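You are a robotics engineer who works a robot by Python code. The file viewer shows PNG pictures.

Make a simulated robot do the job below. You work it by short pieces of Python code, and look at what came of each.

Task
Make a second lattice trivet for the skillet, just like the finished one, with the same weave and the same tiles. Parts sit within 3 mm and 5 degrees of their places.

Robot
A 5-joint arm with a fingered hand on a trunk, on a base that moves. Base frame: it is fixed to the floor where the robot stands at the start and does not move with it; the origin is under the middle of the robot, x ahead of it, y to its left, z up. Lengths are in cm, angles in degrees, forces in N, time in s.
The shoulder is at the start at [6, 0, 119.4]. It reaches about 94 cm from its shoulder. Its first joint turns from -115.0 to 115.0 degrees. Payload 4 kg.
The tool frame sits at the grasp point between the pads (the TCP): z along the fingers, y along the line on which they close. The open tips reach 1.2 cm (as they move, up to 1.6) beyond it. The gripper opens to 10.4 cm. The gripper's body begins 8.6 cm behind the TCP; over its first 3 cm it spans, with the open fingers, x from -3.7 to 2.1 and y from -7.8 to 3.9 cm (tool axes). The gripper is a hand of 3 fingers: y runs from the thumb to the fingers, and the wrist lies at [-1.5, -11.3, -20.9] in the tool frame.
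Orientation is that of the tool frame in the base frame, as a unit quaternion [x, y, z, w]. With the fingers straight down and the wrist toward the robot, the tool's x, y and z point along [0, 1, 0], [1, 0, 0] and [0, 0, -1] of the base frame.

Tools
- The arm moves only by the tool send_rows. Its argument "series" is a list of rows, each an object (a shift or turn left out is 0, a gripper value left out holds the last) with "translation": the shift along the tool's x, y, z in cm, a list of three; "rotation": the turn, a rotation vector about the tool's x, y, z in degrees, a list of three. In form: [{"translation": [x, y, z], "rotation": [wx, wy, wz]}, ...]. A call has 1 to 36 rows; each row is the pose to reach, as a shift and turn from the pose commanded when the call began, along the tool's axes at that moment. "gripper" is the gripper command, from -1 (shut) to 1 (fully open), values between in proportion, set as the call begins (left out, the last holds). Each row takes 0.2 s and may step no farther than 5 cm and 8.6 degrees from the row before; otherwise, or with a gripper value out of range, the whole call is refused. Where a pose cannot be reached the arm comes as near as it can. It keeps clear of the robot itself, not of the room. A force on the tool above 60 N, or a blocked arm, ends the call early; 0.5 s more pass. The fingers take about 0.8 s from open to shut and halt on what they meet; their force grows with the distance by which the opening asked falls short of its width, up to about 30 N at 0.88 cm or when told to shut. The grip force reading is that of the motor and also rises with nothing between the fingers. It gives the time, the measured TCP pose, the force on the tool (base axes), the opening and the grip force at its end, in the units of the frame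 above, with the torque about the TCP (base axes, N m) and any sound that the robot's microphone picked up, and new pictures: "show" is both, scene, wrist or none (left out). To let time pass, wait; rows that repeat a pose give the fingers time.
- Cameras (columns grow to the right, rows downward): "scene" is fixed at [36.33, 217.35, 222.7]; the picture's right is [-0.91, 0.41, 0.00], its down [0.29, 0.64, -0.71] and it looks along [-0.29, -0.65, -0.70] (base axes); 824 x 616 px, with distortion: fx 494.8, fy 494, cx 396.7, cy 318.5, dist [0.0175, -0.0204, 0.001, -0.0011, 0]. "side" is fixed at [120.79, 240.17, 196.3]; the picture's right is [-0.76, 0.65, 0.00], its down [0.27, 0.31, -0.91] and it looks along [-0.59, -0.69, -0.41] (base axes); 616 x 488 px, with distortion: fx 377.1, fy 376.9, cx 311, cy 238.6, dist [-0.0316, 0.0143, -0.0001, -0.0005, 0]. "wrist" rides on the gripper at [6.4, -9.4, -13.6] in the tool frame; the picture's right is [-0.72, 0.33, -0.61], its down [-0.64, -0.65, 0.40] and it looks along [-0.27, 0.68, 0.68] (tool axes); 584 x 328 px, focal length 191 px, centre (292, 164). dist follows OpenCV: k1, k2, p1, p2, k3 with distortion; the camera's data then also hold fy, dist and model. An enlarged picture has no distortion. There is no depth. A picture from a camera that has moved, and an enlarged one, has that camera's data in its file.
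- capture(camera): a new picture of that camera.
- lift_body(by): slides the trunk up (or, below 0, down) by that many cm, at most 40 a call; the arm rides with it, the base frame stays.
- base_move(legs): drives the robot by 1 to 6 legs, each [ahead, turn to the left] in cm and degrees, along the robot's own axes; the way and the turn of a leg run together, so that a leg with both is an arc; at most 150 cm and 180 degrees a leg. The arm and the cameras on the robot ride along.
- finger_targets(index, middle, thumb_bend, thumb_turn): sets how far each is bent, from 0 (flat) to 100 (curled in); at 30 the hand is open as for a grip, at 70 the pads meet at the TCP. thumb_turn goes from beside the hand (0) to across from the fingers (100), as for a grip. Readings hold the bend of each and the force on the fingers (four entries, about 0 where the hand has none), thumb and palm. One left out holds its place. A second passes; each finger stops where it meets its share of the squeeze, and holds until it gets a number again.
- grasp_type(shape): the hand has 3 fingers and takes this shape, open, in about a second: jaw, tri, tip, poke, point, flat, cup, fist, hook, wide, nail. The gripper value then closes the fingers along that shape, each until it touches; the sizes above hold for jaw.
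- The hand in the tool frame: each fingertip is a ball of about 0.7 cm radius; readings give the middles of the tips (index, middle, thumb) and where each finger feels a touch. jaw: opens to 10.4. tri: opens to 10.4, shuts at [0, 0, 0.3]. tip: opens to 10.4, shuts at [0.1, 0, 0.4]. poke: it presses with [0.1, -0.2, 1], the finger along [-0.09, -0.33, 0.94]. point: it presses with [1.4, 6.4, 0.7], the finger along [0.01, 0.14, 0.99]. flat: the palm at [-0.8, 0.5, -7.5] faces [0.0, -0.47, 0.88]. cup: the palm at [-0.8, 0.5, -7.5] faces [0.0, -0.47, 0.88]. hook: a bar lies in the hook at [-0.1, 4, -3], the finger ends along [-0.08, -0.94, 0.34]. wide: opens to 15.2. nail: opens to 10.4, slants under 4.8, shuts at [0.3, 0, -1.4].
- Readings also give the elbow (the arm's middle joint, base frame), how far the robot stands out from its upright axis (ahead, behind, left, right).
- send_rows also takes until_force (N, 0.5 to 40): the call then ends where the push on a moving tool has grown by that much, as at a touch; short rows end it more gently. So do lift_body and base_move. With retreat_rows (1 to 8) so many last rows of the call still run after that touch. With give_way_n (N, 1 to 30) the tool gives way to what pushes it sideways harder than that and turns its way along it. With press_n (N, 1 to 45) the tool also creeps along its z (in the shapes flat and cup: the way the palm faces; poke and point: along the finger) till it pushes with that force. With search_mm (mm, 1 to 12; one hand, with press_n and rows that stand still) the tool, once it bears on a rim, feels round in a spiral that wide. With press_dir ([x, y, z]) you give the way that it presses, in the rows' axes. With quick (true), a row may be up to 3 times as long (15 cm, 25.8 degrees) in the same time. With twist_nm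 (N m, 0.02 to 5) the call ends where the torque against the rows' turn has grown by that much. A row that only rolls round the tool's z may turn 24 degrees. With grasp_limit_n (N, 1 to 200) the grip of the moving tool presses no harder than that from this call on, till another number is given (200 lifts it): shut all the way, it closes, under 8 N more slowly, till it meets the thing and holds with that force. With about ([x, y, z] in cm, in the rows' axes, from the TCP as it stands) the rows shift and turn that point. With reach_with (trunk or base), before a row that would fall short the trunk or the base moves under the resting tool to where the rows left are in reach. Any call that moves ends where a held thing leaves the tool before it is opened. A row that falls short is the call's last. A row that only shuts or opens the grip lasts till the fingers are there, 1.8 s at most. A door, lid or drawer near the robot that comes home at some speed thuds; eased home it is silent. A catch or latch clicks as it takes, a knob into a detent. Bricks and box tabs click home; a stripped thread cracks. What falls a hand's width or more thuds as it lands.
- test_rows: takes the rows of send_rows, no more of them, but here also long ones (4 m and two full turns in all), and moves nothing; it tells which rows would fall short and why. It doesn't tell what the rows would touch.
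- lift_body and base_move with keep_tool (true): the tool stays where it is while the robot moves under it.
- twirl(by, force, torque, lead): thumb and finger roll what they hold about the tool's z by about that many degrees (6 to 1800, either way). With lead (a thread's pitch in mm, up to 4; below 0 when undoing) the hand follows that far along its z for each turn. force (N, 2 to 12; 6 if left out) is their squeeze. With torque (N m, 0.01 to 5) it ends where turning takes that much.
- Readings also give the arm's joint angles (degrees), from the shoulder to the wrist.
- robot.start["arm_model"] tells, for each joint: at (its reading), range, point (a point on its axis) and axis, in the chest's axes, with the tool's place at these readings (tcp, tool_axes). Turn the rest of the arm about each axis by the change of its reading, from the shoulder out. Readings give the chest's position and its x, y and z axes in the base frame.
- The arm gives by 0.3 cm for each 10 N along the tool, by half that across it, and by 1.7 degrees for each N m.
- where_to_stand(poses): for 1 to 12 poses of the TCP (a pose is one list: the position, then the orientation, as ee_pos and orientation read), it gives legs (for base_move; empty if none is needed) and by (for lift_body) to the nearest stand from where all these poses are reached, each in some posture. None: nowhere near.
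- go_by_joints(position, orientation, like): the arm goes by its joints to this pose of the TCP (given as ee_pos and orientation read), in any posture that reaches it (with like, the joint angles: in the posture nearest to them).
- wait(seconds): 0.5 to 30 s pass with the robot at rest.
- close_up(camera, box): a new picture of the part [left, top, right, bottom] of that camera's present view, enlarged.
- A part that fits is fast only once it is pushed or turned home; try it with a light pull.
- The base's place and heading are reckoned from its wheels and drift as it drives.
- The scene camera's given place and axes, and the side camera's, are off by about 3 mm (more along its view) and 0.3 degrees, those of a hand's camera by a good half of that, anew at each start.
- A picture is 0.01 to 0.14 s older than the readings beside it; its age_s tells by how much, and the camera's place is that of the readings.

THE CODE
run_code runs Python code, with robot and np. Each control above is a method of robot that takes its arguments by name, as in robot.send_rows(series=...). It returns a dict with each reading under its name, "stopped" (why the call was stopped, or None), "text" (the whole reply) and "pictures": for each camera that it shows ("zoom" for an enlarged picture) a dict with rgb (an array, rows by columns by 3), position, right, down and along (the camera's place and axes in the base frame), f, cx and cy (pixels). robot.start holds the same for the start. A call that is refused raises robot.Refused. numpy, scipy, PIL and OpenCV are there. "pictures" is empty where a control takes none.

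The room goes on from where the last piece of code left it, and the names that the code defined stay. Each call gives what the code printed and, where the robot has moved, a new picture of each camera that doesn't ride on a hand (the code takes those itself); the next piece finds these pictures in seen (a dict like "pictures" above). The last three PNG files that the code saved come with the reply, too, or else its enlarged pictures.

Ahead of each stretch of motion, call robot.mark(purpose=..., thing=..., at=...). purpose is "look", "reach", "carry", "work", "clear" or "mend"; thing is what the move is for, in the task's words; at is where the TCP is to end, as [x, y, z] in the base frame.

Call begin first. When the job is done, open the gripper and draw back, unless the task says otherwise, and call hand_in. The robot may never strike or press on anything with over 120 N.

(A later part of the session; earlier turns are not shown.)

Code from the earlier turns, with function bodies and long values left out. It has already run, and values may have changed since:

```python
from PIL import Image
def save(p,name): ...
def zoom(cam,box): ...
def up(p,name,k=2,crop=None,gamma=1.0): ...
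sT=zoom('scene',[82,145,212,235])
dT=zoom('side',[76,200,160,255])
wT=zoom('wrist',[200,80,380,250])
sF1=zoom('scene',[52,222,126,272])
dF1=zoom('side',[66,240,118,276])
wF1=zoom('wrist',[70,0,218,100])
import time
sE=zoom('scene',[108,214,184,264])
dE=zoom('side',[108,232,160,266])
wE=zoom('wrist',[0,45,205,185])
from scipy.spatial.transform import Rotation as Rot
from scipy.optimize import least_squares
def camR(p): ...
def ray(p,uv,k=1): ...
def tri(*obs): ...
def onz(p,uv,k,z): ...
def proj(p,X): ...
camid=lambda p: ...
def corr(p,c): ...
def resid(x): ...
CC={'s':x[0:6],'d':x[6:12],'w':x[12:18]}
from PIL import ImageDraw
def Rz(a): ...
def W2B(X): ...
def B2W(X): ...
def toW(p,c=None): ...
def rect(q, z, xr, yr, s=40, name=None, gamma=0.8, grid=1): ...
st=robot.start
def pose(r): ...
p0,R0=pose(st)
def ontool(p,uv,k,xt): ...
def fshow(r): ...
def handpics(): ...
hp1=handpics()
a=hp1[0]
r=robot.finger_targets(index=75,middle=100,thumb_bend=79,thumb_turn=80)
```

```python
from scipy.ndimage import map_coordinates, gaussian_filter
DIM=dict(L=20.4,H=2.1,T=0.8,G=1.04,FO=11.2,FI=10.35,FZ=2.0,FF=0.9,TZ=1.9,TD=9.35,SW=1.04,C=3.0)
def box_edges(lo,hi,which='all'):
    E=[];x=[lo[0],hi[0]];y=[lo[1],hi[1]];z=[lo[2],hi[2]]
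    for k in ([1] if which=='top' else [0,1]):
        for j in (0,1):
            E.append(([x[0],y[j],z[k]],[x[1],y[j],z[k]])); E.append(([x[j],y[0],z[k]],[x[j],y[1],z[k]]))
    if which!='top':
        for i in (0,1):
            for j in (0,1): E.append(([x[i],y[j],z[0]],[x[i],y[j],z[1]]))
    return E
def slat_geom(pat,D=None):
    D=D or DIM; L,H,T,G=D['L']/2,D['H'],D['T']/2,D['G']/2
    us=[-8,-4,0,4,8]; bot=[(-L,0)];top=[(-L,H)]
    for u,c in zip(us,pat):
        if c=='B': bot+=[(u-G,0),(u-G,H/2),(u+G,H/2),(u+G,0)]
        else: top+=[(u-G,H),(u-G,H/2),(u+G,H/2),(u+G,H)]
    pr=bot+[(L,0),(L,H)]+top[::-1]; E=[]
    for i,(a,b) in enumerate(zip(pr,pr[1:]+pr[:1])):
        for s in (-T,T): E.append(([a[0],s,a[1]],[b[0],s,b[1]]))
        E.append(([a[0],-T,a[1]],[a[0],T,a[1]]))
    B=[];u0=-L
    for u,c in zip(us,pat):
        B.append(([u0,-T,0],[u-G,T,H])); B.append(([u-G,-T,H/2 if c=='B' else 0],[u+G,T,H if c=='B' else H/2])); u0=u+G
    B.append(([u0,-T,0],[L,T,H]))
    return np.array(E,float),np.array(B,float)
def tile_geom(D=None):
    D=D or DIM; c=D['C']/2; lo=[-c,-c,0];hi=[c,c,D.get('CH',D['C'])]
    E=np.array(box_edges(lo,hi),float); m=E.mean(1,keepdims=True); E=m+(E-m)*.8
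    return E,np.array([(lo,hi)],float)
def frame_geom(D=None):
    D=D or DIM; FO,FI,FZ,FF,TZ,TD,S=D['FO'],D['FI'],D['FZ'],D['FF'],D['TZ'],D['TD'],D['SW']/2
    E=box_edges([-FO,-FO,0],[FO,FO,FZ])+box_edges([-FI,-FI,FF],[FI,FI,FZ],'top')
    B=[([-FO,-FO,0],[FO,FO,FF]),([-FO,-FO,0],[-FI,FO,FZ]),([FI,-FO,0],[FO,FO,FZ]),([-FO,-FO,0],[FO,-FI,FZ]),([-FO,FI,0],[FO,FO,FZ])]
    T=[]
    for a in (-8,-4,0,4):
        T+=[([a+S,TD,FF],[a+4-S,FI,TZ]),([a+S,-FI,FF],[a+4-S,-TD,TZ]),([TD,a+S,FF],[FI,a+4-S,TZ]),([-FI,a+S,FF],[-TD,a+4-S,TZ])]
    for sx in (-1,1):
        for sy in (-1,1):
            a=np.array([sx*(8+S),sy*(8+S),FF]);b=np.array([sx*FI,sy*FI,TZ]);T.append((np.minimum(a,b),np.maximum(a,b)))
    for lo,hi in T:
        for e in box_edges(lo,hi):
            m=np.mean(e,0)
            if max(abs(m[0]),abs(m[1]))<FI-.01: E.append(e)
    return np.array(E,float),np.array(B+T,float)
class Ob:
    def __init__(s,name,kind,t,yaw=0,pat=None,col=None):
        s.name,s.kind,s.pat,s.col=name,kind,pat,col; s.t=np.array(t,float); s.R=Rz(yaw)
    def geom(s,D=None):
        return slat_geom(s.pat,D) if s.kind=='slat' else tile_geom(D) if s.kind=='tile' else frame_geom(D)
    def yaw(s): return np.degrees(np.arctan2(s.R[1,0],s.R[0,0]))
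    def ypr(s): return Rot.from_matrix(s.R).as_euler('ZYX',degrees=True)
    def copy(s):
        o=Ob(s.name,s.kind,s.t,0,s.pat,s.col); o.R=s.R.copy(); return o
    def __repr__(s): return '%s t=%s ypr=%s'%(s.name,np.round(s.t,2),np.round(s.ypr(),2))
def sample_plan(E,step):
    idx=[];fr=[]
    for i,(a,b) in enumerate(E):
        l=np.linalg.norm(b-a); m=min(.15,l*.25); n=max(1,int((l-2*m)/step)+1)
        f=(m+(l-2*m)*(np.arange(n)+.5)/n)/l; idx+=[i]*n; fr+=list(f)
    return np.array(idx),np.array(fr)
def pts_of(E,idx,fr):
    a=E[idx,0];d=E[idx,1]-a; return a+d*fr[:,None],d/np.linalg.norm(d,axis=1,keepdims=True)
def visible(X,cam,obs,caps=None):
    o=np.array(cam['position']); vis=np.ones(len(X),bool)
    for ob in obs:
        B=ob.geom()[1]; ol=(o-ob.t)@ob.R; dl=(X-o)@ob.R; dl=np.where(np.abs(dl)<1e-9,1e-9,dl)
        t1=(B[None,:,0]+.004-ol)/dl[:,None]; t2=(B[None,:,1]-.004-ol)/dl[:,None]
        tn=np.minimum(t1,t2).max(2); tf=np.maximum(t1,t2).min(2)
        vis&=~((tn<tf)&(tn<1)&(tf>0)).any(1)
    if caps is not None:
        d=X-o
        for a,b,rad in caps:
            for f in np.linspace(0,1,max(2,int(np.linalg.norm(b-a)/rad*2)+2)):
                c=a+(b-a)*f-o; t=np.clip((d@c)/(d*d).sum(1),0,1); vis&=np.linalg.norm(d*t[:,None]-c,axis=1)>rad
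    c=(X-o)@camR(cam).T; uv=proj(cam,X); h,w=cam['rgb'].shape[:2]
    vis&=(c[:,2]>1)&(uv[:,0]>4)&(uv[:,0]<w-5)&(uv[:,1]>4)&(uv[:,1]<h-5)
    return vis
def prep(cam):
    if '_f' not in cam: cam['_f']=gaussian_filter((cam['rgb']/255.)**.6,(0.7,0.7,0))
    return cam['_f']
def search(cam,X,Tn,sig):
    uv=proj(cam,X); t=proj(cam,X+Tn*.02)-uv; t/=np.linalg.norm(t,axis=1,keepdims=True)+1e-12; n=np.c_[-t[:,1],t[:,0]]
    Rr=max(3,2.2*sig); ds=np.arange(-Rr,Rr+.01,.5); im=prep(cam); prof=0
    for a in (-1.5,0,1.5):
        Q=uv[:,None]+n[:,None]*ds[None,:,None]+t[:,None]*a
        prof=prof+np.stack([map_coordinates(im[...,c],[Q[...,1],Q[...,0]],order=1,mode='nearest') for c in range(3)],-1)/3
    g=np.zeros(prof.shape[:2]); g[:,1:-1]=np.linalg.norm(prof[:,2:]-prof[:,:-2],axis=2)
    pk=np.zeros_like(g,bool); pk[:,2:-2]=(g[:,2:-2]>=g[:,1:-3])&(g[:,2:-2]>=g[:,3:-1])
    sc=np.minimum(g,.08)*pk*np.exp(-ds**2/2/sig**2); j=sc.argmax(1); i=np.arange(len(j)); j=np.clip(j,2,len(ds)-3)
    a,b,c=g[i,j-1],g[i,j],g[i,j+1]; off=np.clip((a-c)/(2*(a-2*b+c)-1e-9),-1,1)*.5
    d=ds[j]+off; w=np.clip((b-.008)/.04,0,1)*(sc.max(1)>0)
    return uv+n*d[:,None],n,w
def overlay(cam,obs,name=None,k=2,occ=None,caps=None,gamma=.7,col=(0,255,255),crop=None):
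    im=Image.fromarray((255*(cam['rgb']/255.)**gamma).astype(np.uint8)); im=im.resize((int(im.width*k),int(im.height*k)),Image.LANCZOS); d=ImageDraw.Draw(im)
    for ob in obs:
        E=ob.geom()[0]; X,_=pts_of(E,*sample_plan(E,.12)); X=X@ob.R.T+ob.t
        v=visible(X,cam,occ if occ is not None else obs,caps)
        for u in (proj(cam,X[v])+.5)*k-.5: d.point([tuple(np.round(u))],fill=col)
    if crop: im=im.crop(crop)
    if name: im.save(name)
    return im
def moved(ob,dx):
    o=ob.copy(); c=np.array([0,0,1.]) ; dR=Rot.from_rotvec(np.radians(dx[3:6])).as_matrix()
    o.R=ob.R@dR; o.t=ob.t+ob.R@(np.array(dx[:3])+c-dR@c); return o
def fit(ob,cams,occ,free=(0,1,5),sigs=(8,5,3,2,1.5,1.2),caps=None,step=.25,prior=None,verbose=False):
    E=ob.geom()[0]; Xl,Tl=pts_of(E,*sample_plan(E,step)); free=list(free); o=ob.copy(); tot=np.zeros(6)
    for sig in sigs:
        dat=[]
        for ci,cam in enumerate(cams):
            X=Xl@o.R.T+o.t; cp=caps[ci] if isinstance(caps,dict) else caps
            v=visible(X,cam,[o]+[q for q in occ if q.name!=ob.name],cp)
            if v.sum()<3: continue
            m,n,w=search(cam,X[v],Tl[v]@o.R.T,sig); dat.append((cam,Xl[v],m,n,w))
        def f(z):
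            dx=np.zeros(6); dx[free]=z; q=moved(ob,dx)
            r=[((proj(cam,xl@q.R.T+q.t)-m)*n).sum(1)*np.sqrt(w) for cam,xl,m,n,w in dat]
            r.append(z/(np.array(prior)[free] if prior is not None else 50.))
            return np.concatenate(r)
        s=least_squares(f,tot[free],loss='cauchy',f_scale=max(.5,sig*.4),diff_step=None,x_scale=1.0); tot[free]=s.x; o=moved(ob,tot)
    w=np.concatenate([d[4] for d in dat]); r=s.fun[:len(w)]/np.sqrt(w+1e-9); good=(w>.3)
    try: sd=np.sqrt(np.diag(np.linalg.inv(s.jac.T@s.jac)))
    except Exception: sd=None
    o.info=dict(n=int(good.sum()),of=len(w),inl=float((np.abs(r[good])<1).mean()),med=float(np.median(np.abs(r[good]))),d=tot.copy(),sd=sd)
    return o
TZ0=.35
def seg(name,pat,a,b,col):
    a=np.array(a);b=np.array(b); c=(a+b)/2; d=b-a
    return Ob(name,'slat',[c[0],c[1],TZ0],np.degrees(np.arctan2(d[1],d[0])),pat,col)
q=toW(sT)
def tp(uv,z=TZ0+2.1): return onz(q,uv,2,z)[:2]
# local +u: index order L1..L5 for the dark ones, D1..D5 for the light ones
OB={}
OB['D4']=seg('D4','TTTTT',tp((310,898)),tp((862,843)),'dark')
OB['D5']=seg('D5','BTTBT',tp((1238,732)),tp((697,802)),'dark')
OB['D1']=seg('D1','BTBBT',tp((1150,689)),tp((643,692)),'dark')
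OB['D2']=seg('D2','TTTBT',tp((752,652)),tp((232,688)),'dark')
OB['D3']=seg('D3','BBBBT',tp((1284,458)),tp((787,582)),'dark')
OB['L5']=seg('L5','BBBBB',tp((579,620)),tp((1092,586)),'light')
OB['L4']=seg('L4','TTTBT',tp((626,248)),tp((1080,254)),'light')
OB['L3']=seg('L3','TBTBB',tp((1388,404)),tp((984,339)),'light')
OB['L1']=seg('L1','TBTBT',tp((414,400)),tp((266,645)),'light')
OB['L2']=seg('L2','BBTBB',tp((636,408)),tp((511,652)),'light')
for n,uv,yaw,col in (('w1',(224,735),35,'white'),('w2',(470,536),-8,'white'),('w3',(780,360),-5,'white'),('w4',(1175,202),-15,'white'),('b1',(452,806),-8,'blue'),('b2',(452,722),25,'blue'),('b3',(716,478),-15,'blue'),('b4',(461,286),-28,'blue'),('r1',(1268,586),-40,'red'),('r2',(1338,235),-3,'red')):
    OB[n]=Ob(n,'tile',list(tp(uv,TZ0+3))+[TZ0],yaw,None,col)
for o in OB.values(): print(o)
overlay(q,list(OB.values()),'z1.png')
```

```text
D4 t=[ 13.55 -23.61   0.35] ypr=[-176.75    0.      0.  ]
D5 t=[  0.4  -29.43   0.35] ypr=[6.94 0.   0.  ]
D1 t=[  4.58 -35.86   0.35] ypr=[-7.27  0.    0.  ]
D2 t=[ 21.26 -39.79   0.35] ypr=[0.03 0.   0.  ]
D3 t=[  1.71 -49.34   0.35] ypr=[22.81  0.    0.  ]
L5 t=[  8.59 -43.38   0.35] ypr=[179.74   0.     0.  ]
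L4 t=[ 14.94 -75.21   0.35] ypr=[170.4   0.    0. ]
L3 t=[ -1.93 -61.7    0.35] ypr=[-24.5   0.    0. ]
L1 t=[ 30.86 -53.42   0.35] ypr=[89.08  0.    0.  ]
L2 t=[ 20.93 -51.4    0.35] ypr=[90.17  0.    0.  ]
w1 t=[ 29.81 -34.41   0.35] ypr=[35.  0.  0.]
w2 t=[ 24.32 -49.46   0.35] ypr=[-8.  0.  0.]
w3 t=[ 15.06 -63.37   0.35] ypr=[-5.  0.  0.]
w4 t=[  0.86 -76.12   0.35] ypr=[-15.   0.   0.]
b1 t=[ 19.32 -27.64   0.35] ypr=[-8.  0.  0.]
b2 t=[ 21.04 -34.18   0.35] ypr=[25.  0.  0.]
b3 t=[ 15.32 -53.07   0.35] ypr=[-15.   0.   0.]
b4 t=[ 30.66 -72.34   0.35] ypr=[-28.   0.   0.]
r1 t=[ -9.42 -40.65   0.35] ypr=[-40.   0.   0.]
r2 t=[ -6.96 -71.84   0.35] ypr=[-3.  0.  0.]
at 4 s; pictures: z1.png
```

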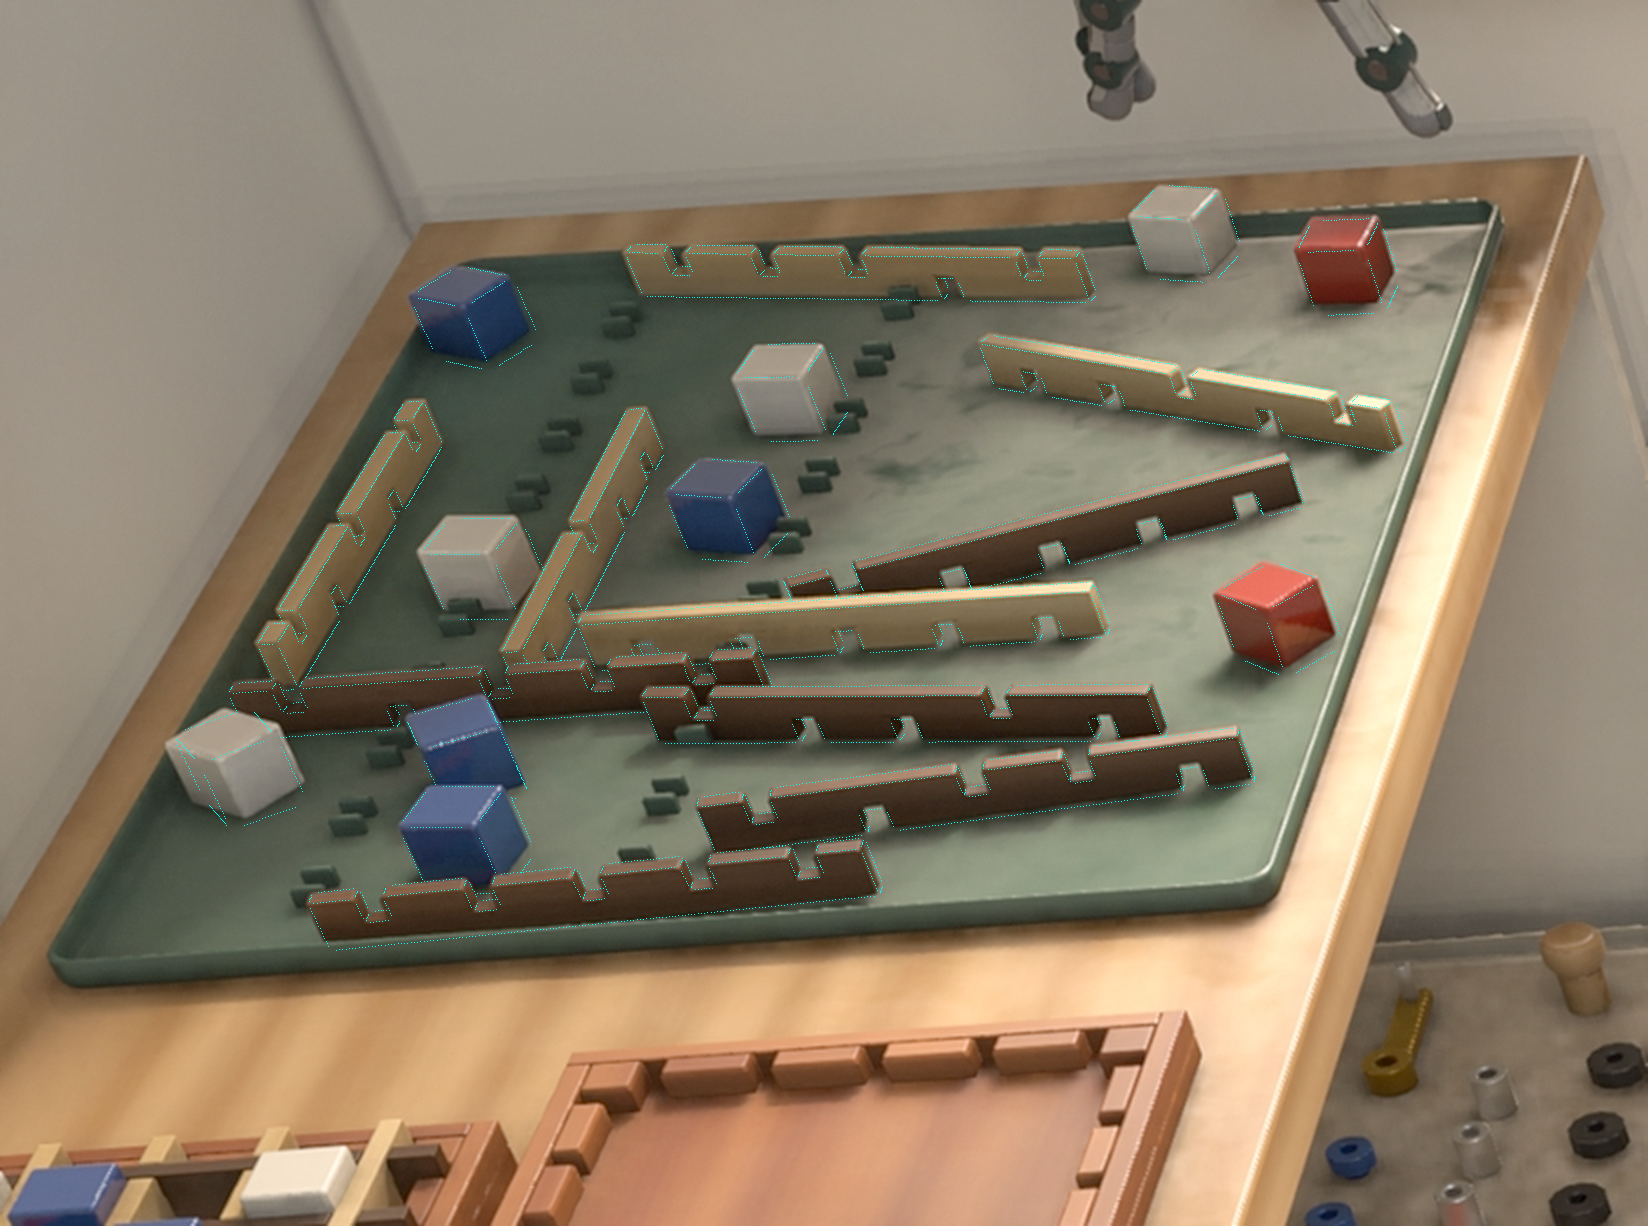

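```python
DIM.update(H=2.0,CH=2.8,FF=0.95)
PAT={'D1':'BTBBT','D2':'TTTBT','D3':'BBBBT','D4':'TTTTT','D5':'BTTBT','L1':'TBTBT','L2':'BBTBB','L3':'TBTBB','L4':'TTTBT','L5':'BBBBB'}
CELLS={(1,1):'white',(1,2):'blue',(1,4):'white',(2,2):'red',(2,3):'blue',(3,2):'blue',(3,3):'red',(4,1):'white',(4,3):'blue',(4,4):'white'}
def target(name,fr,D=None):
    D=D or DIM
    if isinstance(name,tuple):
        r_,c_=name; o=Ob('c%d%d'%name,'tile',[10-4*c_,-10+4*r_,D['FF']],0,None,CELLS[name])
    else:
        i=int(name[1])
        o=Ob(name,'slat',[0,-12+4*i,D['FF']],180,PAT[name]) if name[0]=='D' else Ob(name,'slat',[12-4*i,0,D['FF']],90,PAT[name])
    o.t=fr.t+fr.R@o.t; o.R=fr.R@o.R; return o
FR=Ob('frame','frame',[0,0.1,0],0); MF=Ob('mframe','frame',[24,4.1,0],0)
def model_parts(mf,D=None):
    out=[]
    for n in list(PAT)+list(CELLS):
        o=target(n,mf,D); o.name='m'+o.name; out.append(o)
    return out
def hand_caps0():
    # the open hand at the start, in W
    T=lambda x:B2W(p0+R0@np.array(x))
    return [(T([.6,3.2,-7.7]),T([.6,5.9,.3]),1.1),(T([-1.1,3.2,-7.7]),T([-1.1,6.5,-3]),1.1),(T([-1.1,6.5,-3]),T([-1.1,5.9,.4]),1.1),(T([.5,-2.3,-9.3]),T([.3,-4,-4.8]),1.9),(T([.3,-4,-4.8]),T([0,-5.9,.2]),1.1),(T([0,2,-8.5]),T([0,-6,-13]),2.6)]
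raw=[sT,dT,wT,sF1,dF1,wF1,sE,dE,wE]
for p in raw: prep(p)
dk=['L','H','T','G','FO','FI','FZ','FF','TZ','TD','SW','C','CH']
on=list(OB)
def unpack(x):
    C={'s':x[0:6],'d':x[6:12],'w':x[12:18]}; D=dict(zip(dk,x[18:31])); tz,cz=x[31:33]
    fr=Ob('frame','frame',[x[33],x[34],cz],x[35]); mf=Ob('mframe','frame',[x[36],x[37],cz],x[38])
    obs=[fr,mf]+model_parts(mf,D)
    for i,n in enumerate(on):
        a=x[39+3*i:42+3*i]; o=OB[n]; obs.append(Ob(n,o.kind,[a[0],a[1],cz+tz],a[2],o.pat,o.col))
    return C,D,obs
xg=np.r_[CC['s'],CC['d'],CC['w'],[DIM[k] for k in dk],.4,0,0,.1,0,24,4.1,0,np.concatenate([[OB[n].t[0],OB[n].t[1],OB[n].yaw()] for n in on])]
t0=time.time()
for sig in (5,3,2,1.3):
    C,D,obs=unpack(xg); DIM.update(D); dat=[]
    plans=[sample_plan(o.geom()[0],.45) for o in obs]
    XT=[pts_of(o.geom()[0],*pl) for o,pl in zip(obs,plans)]
    X=np.concatenate([a@o.R.T+o.t for (a,b),o in zip(XT,obs)]); Tn=np.concatenate([b@o.R.T for (a,b),o in zip(XT,obs)])
    for p in raw:
        cam=toW(p,C[camid(p)]); v=visible(X,cam,obs,hand_caps0() if camid(p)=='w' else None)
        m,n,w=search(cam,X[v],Tn[v],sig); dat.append((p,v,m,n,w))
    def f(x):
        C,D,obs=unpack(x)
        X=np.concatenate([pts_of(o.geom(D)[0],*pl)[0]@o.R.T+o.t for o,pl in zip(obs,plans)])
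        r=[((proj(toW(p,C[camid(p)]),X[v])-m)*n).sum(1)*np.sqrt(w) for p,v,m,n,w in dat]
        return np.concatenate(r)
    sp=np.r_[[.35]*3,[.3]*3,[.35]*3,[.3]*3,[.18]*6]
    for it in range(4):
        r=f(xg); J=np.stack([(f(xg+1e-3*np.eye(len(xg))[i])-r)/1e-3 for i in range(len(xg))],1) if it==0 else J
        wt=1/(1+(r/max(.5,.4*sig))**2); A=J.T@(J*wt[:,None]); b=J.T@(r*wt)
        A[:18,:18]+=np.diag(9/sp**2); b[:18]+=9*xg[:18]/sp**2
        xg=xg-np.linalg.solve(A+1e-3*np.eye(len(xg)),b)
    print(sig,len(r),np.median(np.abs(r[r!=0])),time.time()-t0)
C,D,obs=unpack(xg); DIM.update(D); CC=C
print(C); print({k:round(v,3) for k,v in D.items()}); print(xg[31:39])
for o in obs[22:]: print(o); OB[o.name]=o
FR,MF=obs[:2]
overlay(toW(sT),obs,'z1.png'); overlay(toW(wF1),obs,'z2.png',3); overlay(toW(wE),obs,'z3.png',3)
```

```text
5 18817 0.4927640074033926 8.629295825958252
3 19071 0.40921585274184225 18.237001419067383
2 18489 0.382630861533518 26.91831922531128
1.3 18494 0.36529657340139 35.36351943016052
{'s': array([ 0.23,  0.08, -0.08, -0.19, -0.37,  0.13]), 'd': array([-0.23, -0.12, -0.04, -0.11, -0.31, -0.07]), 'w': array([ 0.  ,  0.01,  0.03,  0.05, -0.16, -0.  ])}
{'L': np.float64(20.391), 'H': np.float64(1.988), 'T': np.float64(0.809), 'G': np.float64(0.872), 'FO': np.float64(11.165), 'FI': np.float64(10.332), 'FZ': np.float64(2.013), 'FF': np.float64(0.931), 'TZ': np.float64(2.04), 'TD': np.float64(9.292), 'SW': np.float64(0.967), 'C': np.float64(2.963), 'CH': np.float64(2.736)}
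[ 0.28  0.16 -0.28  0.33 -0.24 23.7   4.3  -0.09]
D4 t=[ 13.41 -23.51   0.43] ypr=[-176.93    0.      0.  ]
D5 t=[  0.27 -29.49   0.43] ypr=[7.44 0.   0.  ]
D1 t=[  4.42 -35.89   0.43] ypr=[-7.02  0.    0.  ]
D2 t=[ 21.03 -39.8    0.43] ypr=[-0.62  0.    0.  ]
D3 t=[  1.48 -49.36   0.43] ypr=[22.83  0.    0.  ]
L5 t=[  8.48 -43.53   0.43] ypr=[179.03   0.     0.  ]
L4 t=[ 14.75 -75.29   0.43] ypr=[171.04   0.     0.  ]
L3 t=[ -2.02 -61.76   0.43] ypr=[-25.39   0.     0.  ]
L1 t=[ 30.67 -53.55   0.43] ypr=[88.58  0.    0.  ]
L2 t=[ 20.74 -51.47   0.43] ypr=[89.69  0.    0.  ]
w1 t=[ 29.91 -34.87   0.43] ypr=[55.72  0.    0.  ]
w2 t=[ 24.4  -49.88   0.43] ypr=[-8.02  0.    0.  ]
w3 t=[ 15.05 -63.63   0.43] ypr=[-4.81  0.    0.  ]
w4 t=[  0.78 -76.38   0.43] ypr=[-14.46   0.     0.  ]
b1 t=[ 19.33 -28.     0.43] ypr=[-6.12  0.    0.  ]
b2 t=[ 21.   -34.55   0.43] ypr=[26.75  0.    0.  ]
b3 t=[ 15.31 -53.53   0.43] ypr=[-14.69   0.     0.  ]
b4 t=[ 30.79 -72.9    0.43] ypr=[-26.63   0.     0.  ]
r1 t=[ -9.34 -41.1    0.43] ypr=[-33.97   0.     0.  ]
r2 t=[ -6.9  -72.52   0.43] ypr=[-4.6  0.   0. ]
at 4 s; pictures: z1.png, z2.png, z3.png
```

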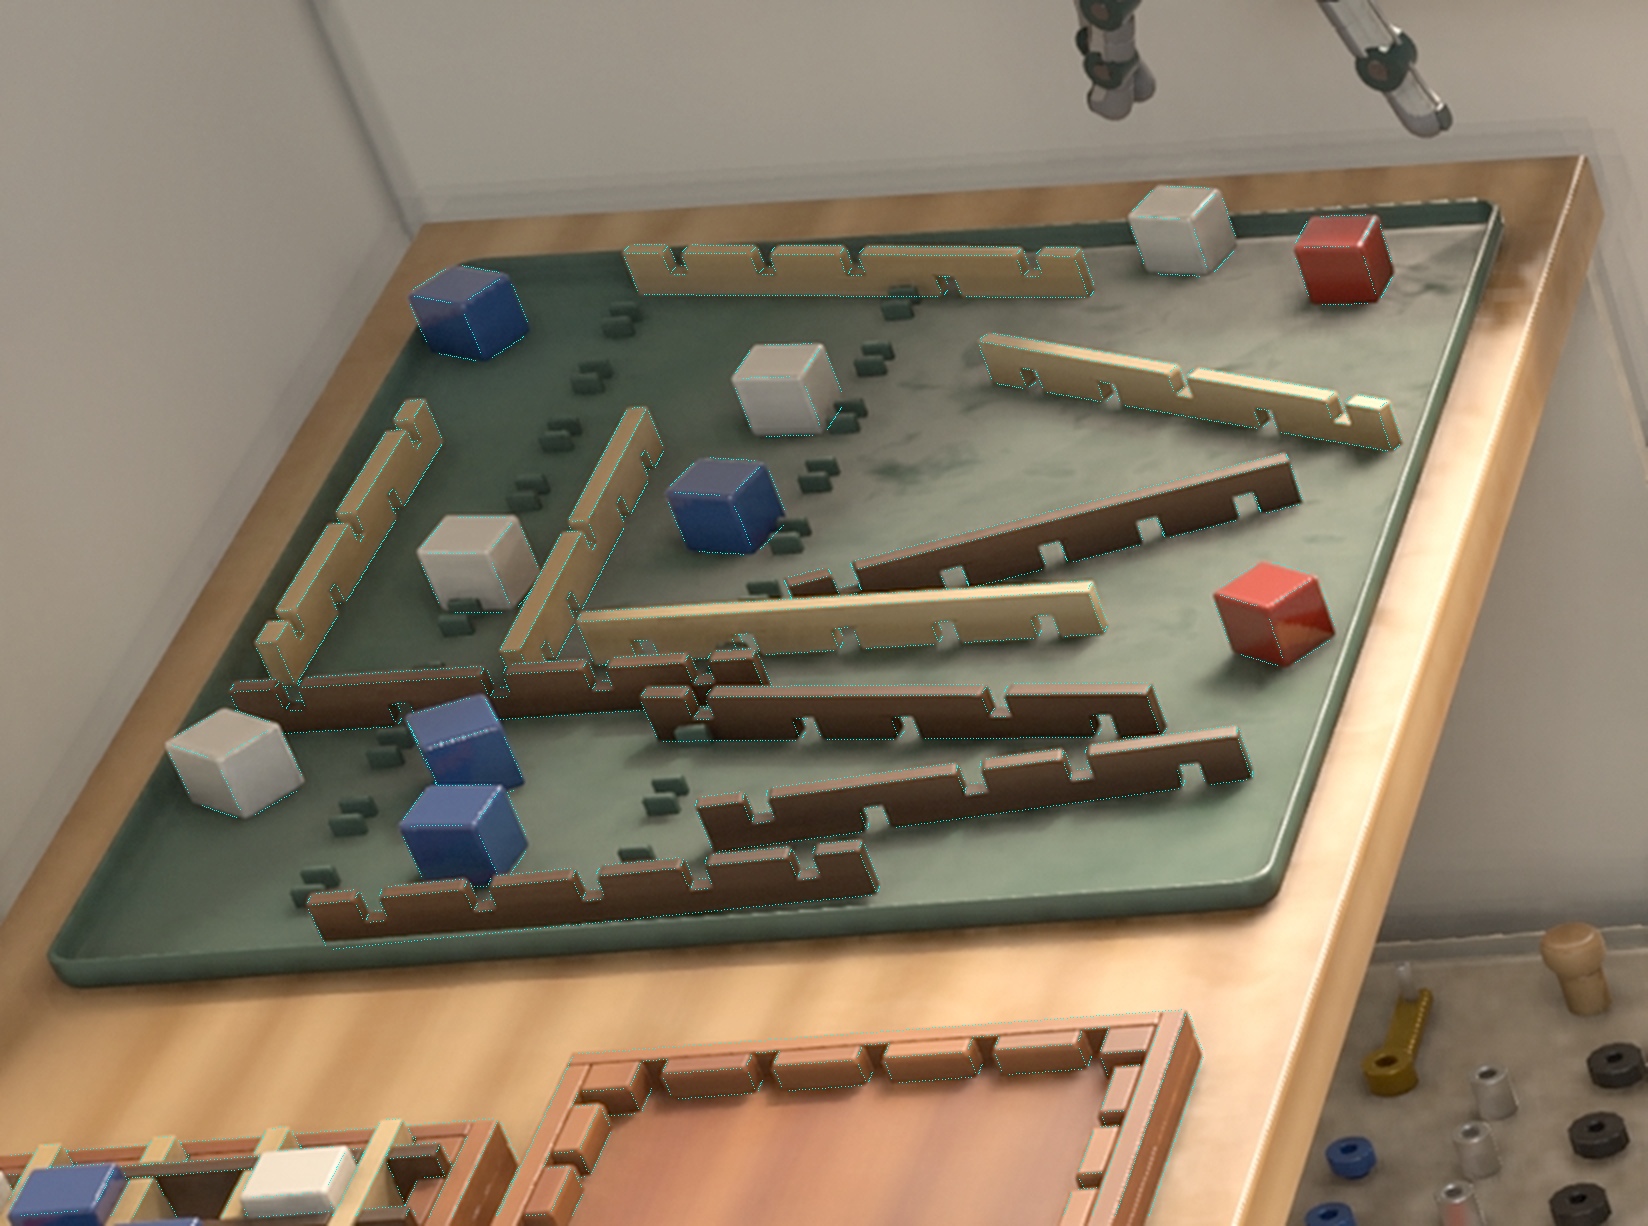

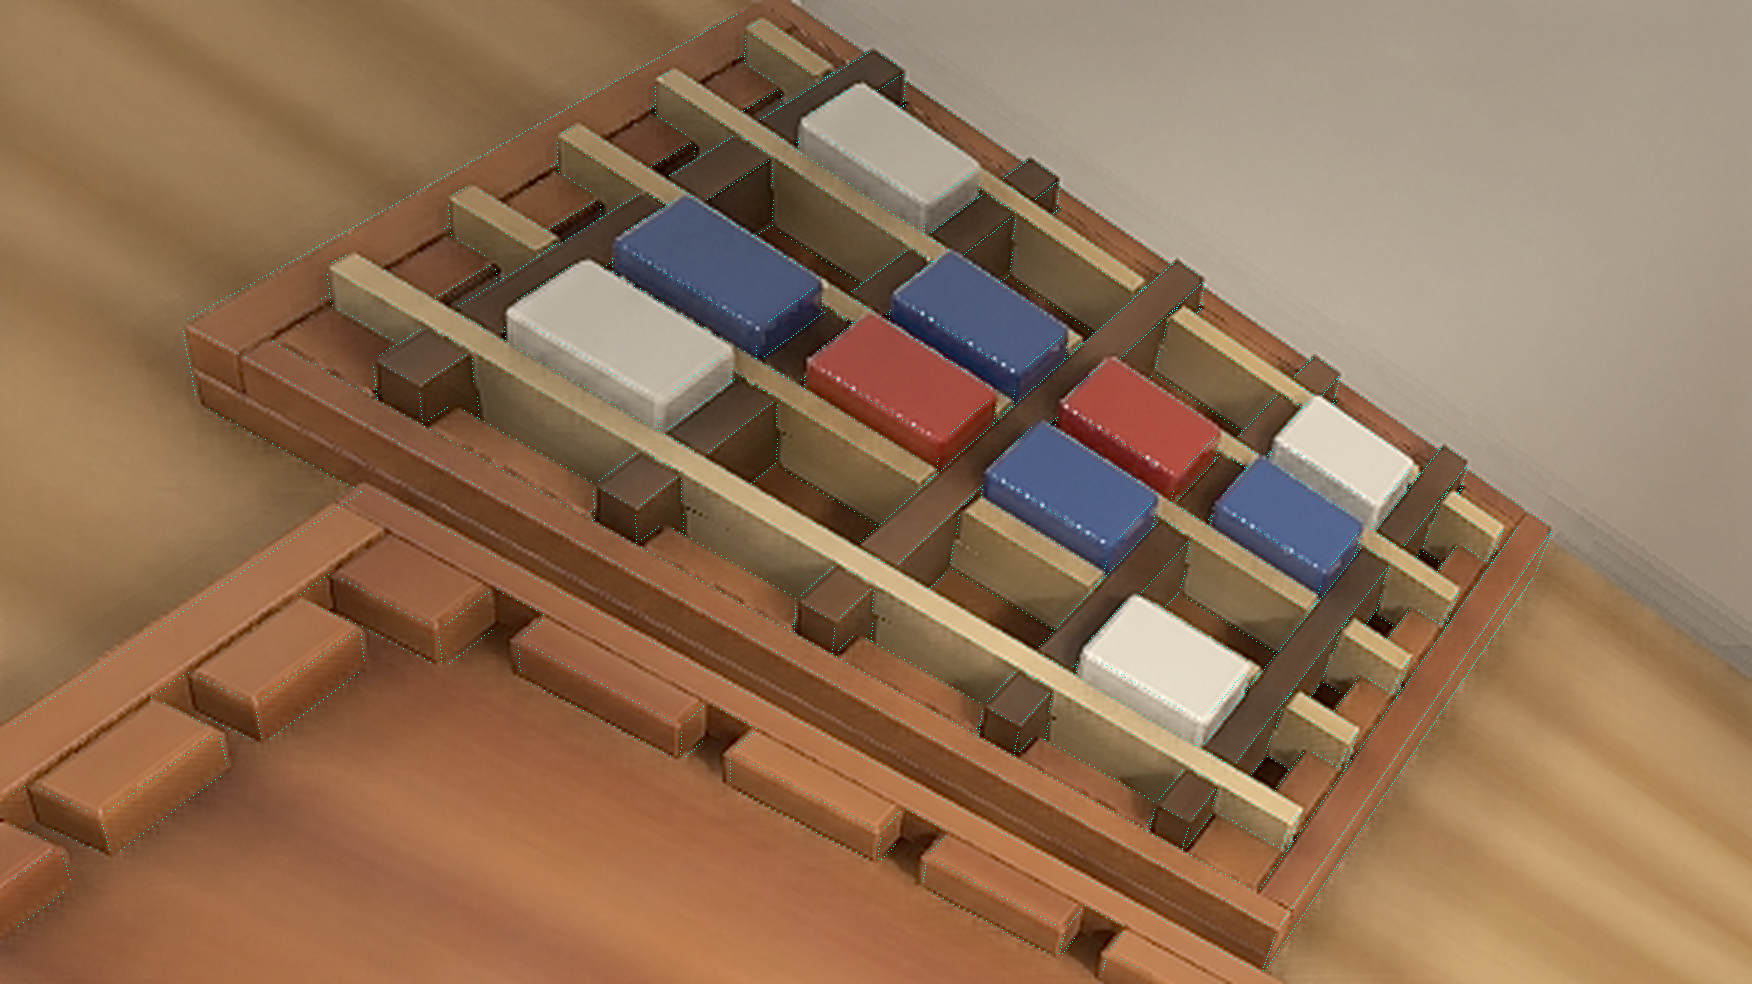

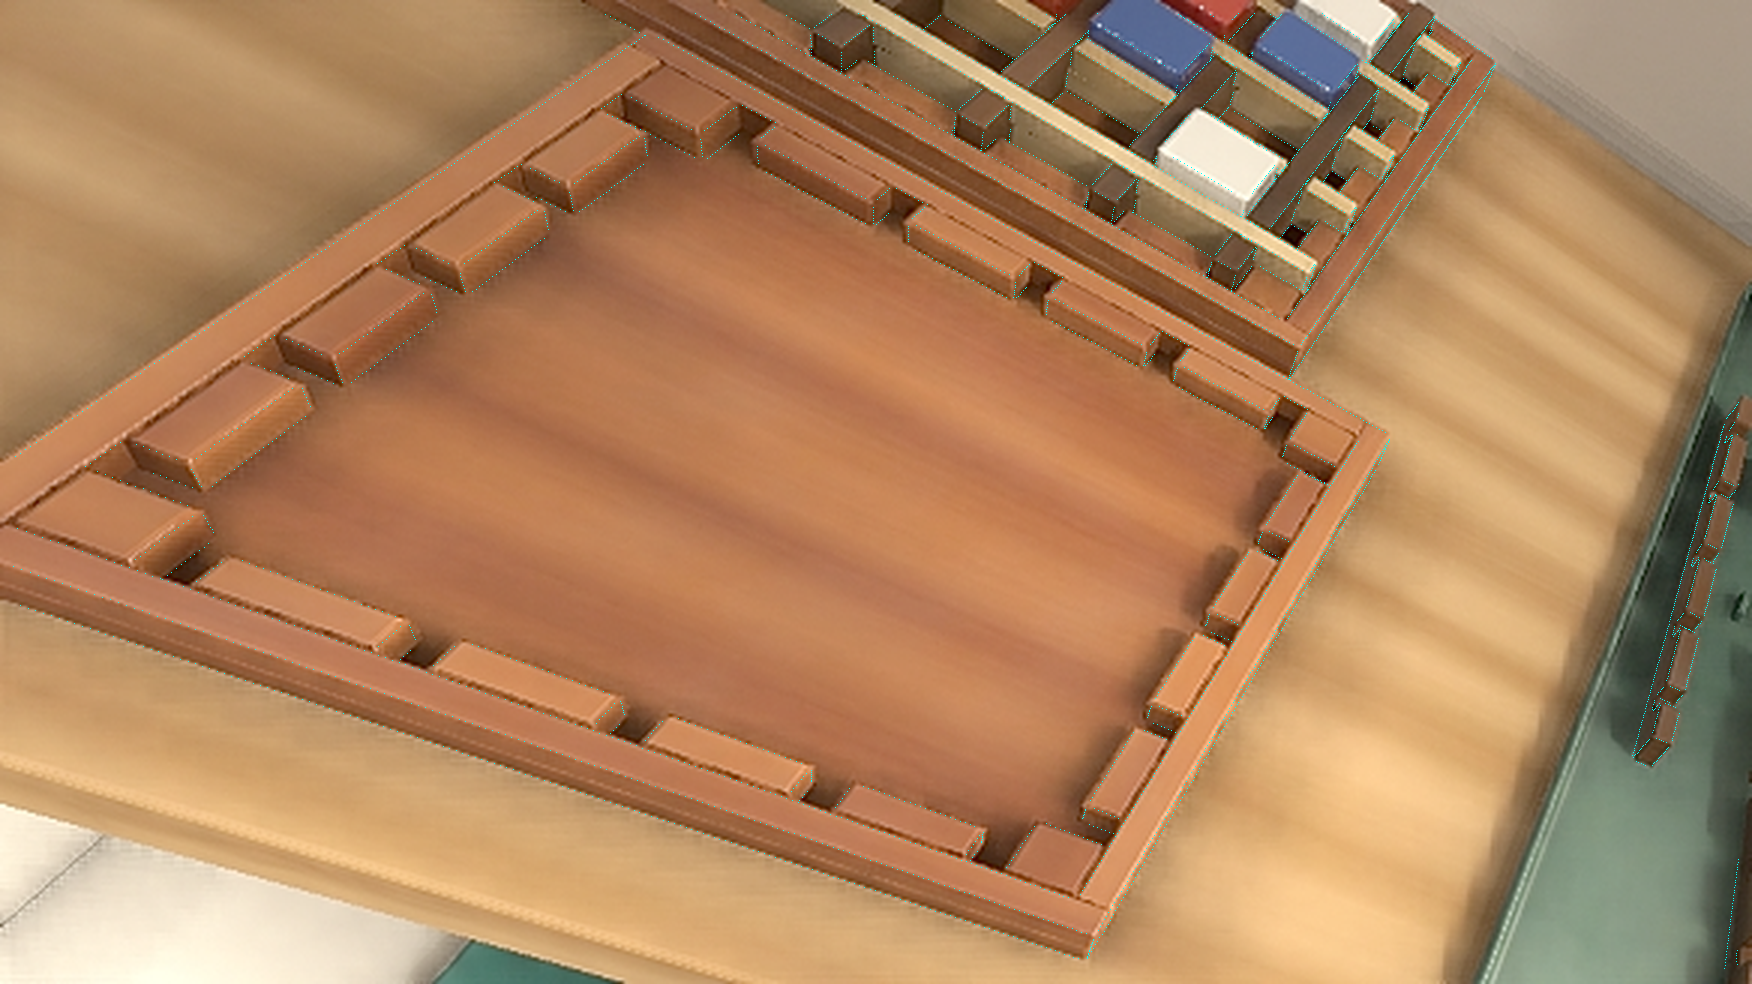

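```python
DIM.update(L=20.4,H=2.0,T=.8,G=1.02,FO=11.17,FI=10.33,FZ=2.02,FF=.97,TZ=2.03,TD=9.3,SW=.99,C=2.98,CH=2.76)
sS=zoom('scene',[140,150,280,420]); up(sS,'z1.png',1.8,gamma=.8)
dS=zoom('side',[120,200,230,400]); up(dS,'z2.png',2,gamma=.7)
sC=zoom('scene',[0,0,260,230]); up(sC,'z3.png',1.8,gamma=.8)
```

```text
at 4 s; pictures: z1.png, z2.png, z3.png
```

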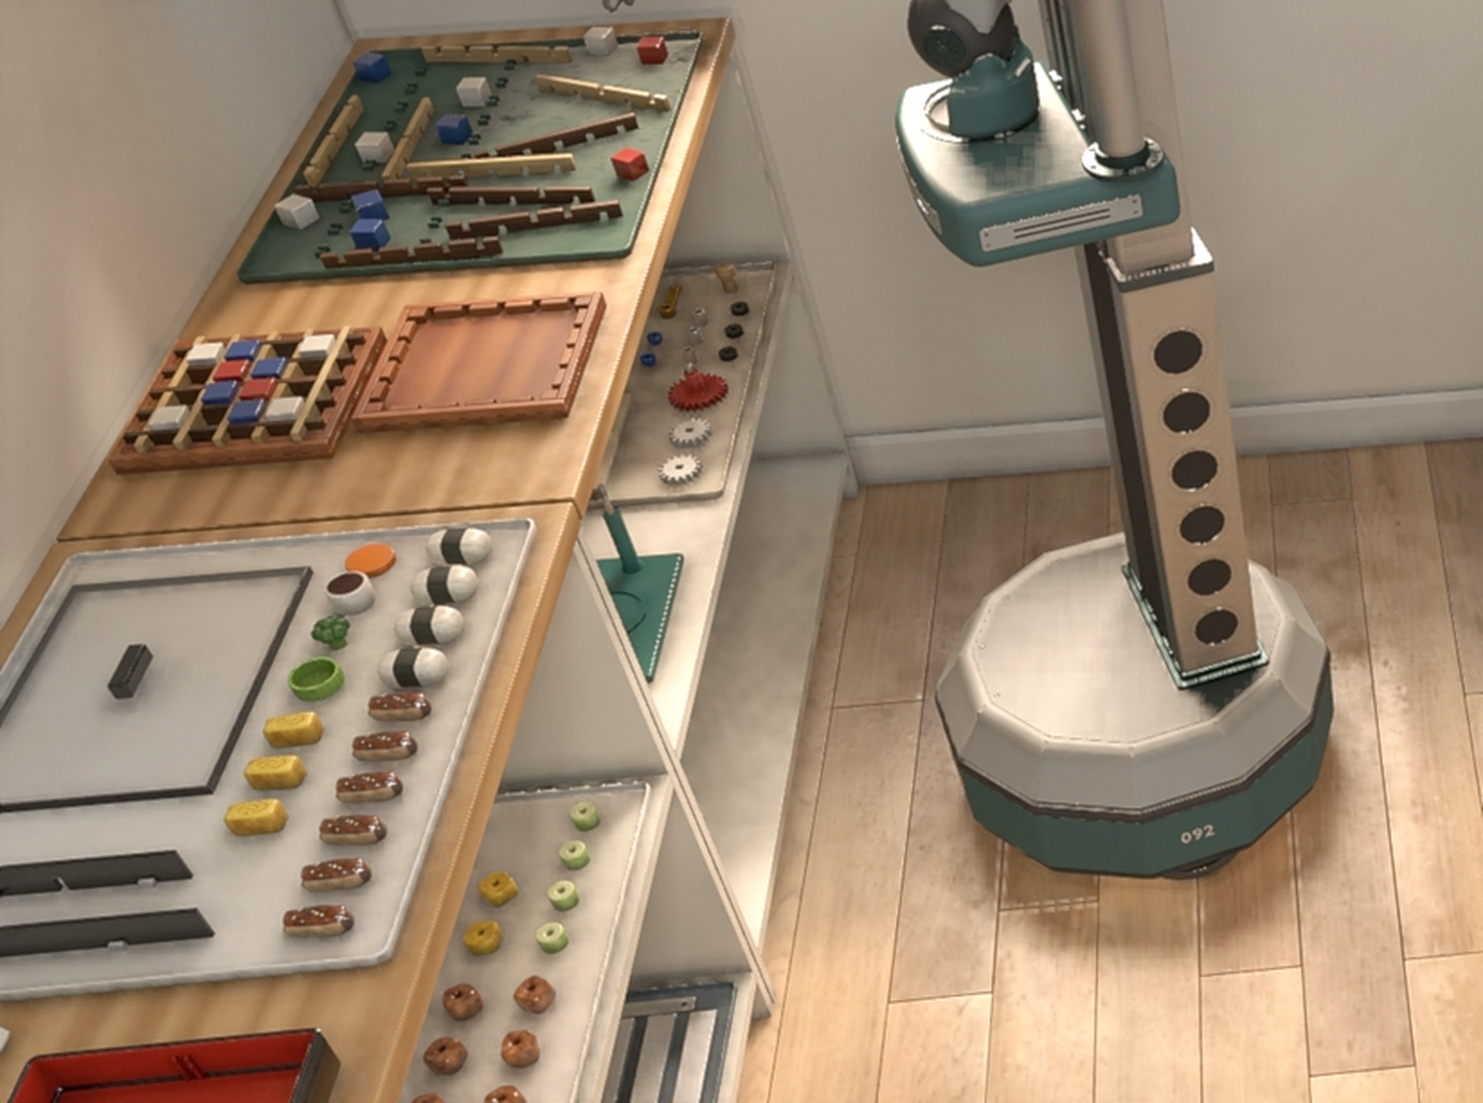

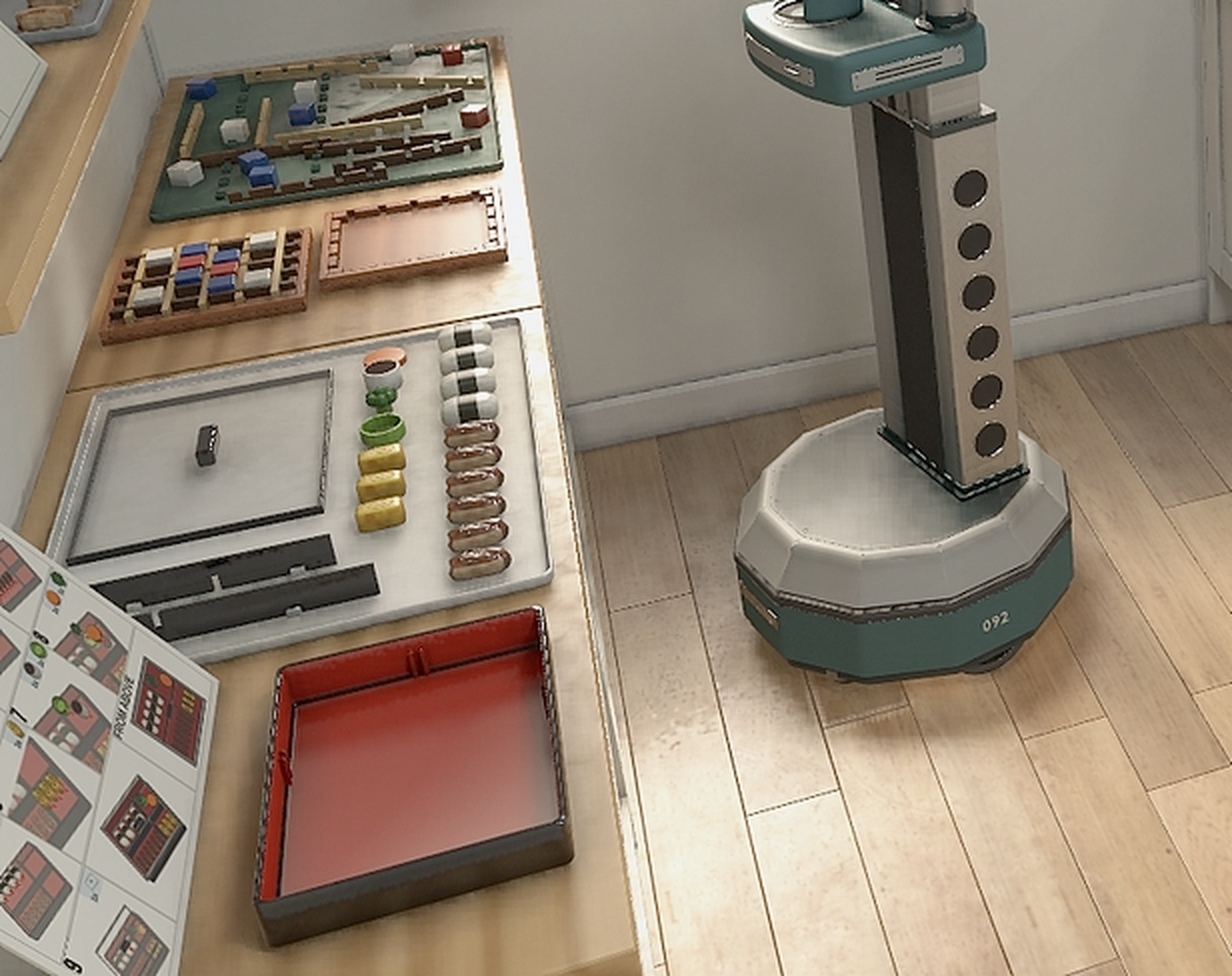

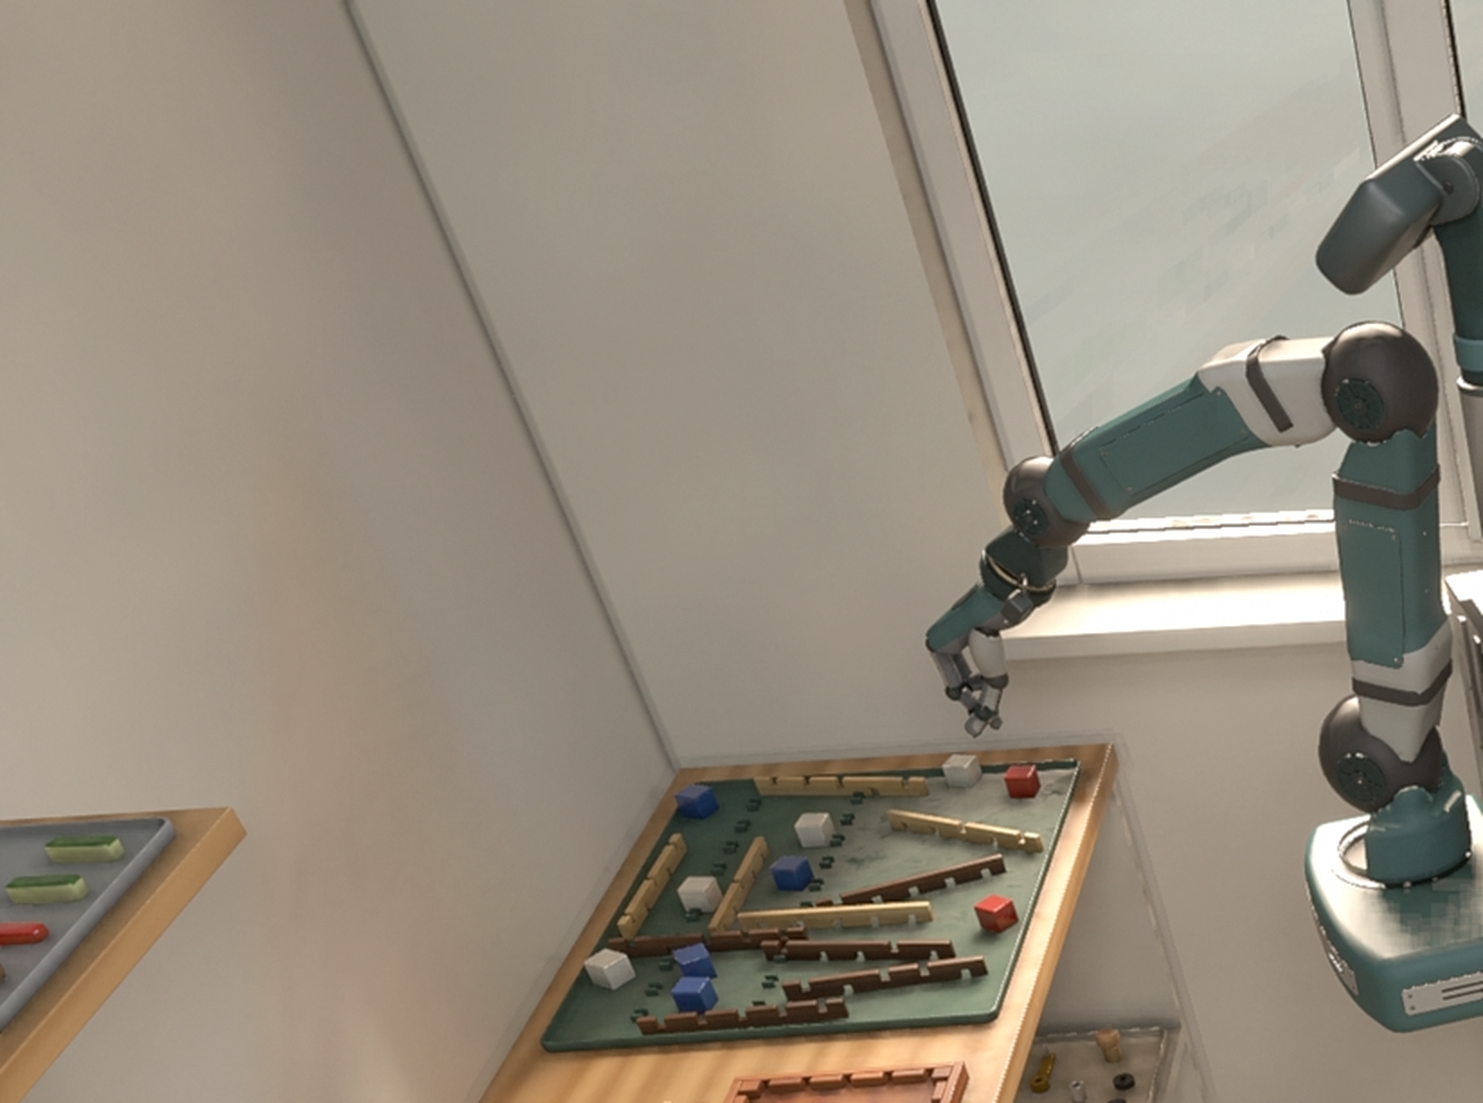

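```python
qS=toW(sS); qD=toW(dS); qC=toW(sC)
def onp(q,uv,k,ax,val):
    o,d=ray(q,uv,k); return o+d*(val-o[ax])/d[ax]
cz=.16
print('seam top',onz(qS,(572,499),1.8,cz),onz(qS,(60,540),1.8,cz))
print('panel foot',onz(qS,(773,1012),1.8,-88.1),onz(qS,(859,497),1.8,-88.1))
print('mid shelf',onp(qS,(676,765),1.8,1,28.5),'low shelf',onp(qS,(762,945),1.8,1,28.5))
print('mid shelf end',onp(qS,(787,260),1.8,1,-83.5),'low shelf end',onp(qS,(846,455),1.8,1,-83.5))
print('room corner',tri((qC,(660,742),1.8),(qD,(160,75),2)), )
for uv in ((345,0),(500,378),(660,742)): print(onp(qC,uv,1.8,1,-88.5))
print('sill',onp(qC,(1010,642),1.8,1,-84),onp(qC,(1003,632),1.8,1,-88.5))
print('base front',onz(qS,(938,698),1.8,-88.1+22),onz(qD,(737,555),2,-88.1+22),tri((qS,(938,698),1.8),(qD,(735,553),2)))
# corner line from two planes
def plane(q,a,b,k):
    o,d1=ray(q,a,k); _,d2=ray(q,b,k); n=np.cross(d1,d2); return o,n/np.linalg.norm(n)
o1,n1=plane(qC,(345,0),(660,742),1.8)
qT=toW(dT); o2,n2=plane(qT,(42,203),(112,470),2.5)
for z in (5,20): print(np.linalg.solve(np.array([n1,n2,[0,0,1]]),[n1@o1,n2@o2,z]))
am=st['arm_model']; AP=np.array(am['point']);AA=np.array(am['axis'],float);A0=np.array(am['at']);ATCP=np.array(am['tcp']);AR=np.array(am['tool_axes']).T
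u,s_,vt=np.linalg.svd(AR); AR=u@vt
print(AR.T@AA[6], AR.T@(AP[5]-ATCP), AR.T@(AP[6]-ATCP))
```

```text
seam top [-14.56  26.27   0.16] [36.9  25.96  0.16]
panel foot [-13.07  27.22 -88.1 ] [-13.77 -84.46 -88.1 ]
mid shelf [-14.64  28.5  -38.31] low shelf [-15.8   28.5  -72.44]
mid shelf end [-13.67 -83.5  -39.47] low shelf end [-13.92 -83.5  -78.15]
room corner (array([ 39.28, -90.1 ,   0.56]), array([1.16, 1.16]))
[ 38.46 -88.5   80.52]
[ 39.24 -88.5   44.84]
[ 38.94 -88.5    2.42]
sill [ -7.13 -84.    14.05] [ -5.36 -88.5   13.44]
base front [-37.03  -8.26 -66.1 ] [-35.49  -6.94 -66.1 ] (array([-35.81, -12.48, -69.71]), array([0.33, 0.33]))
[ 38.9  -88.46   5.  ]
[ 38.67 -88.14  20.  ]
[0.  0.6 0.8] [ -1.51 -11.34 -20.92] [ -1.51  -7.13 -15.33]
at 4 s; pictures: none, as the robot has not moved
```

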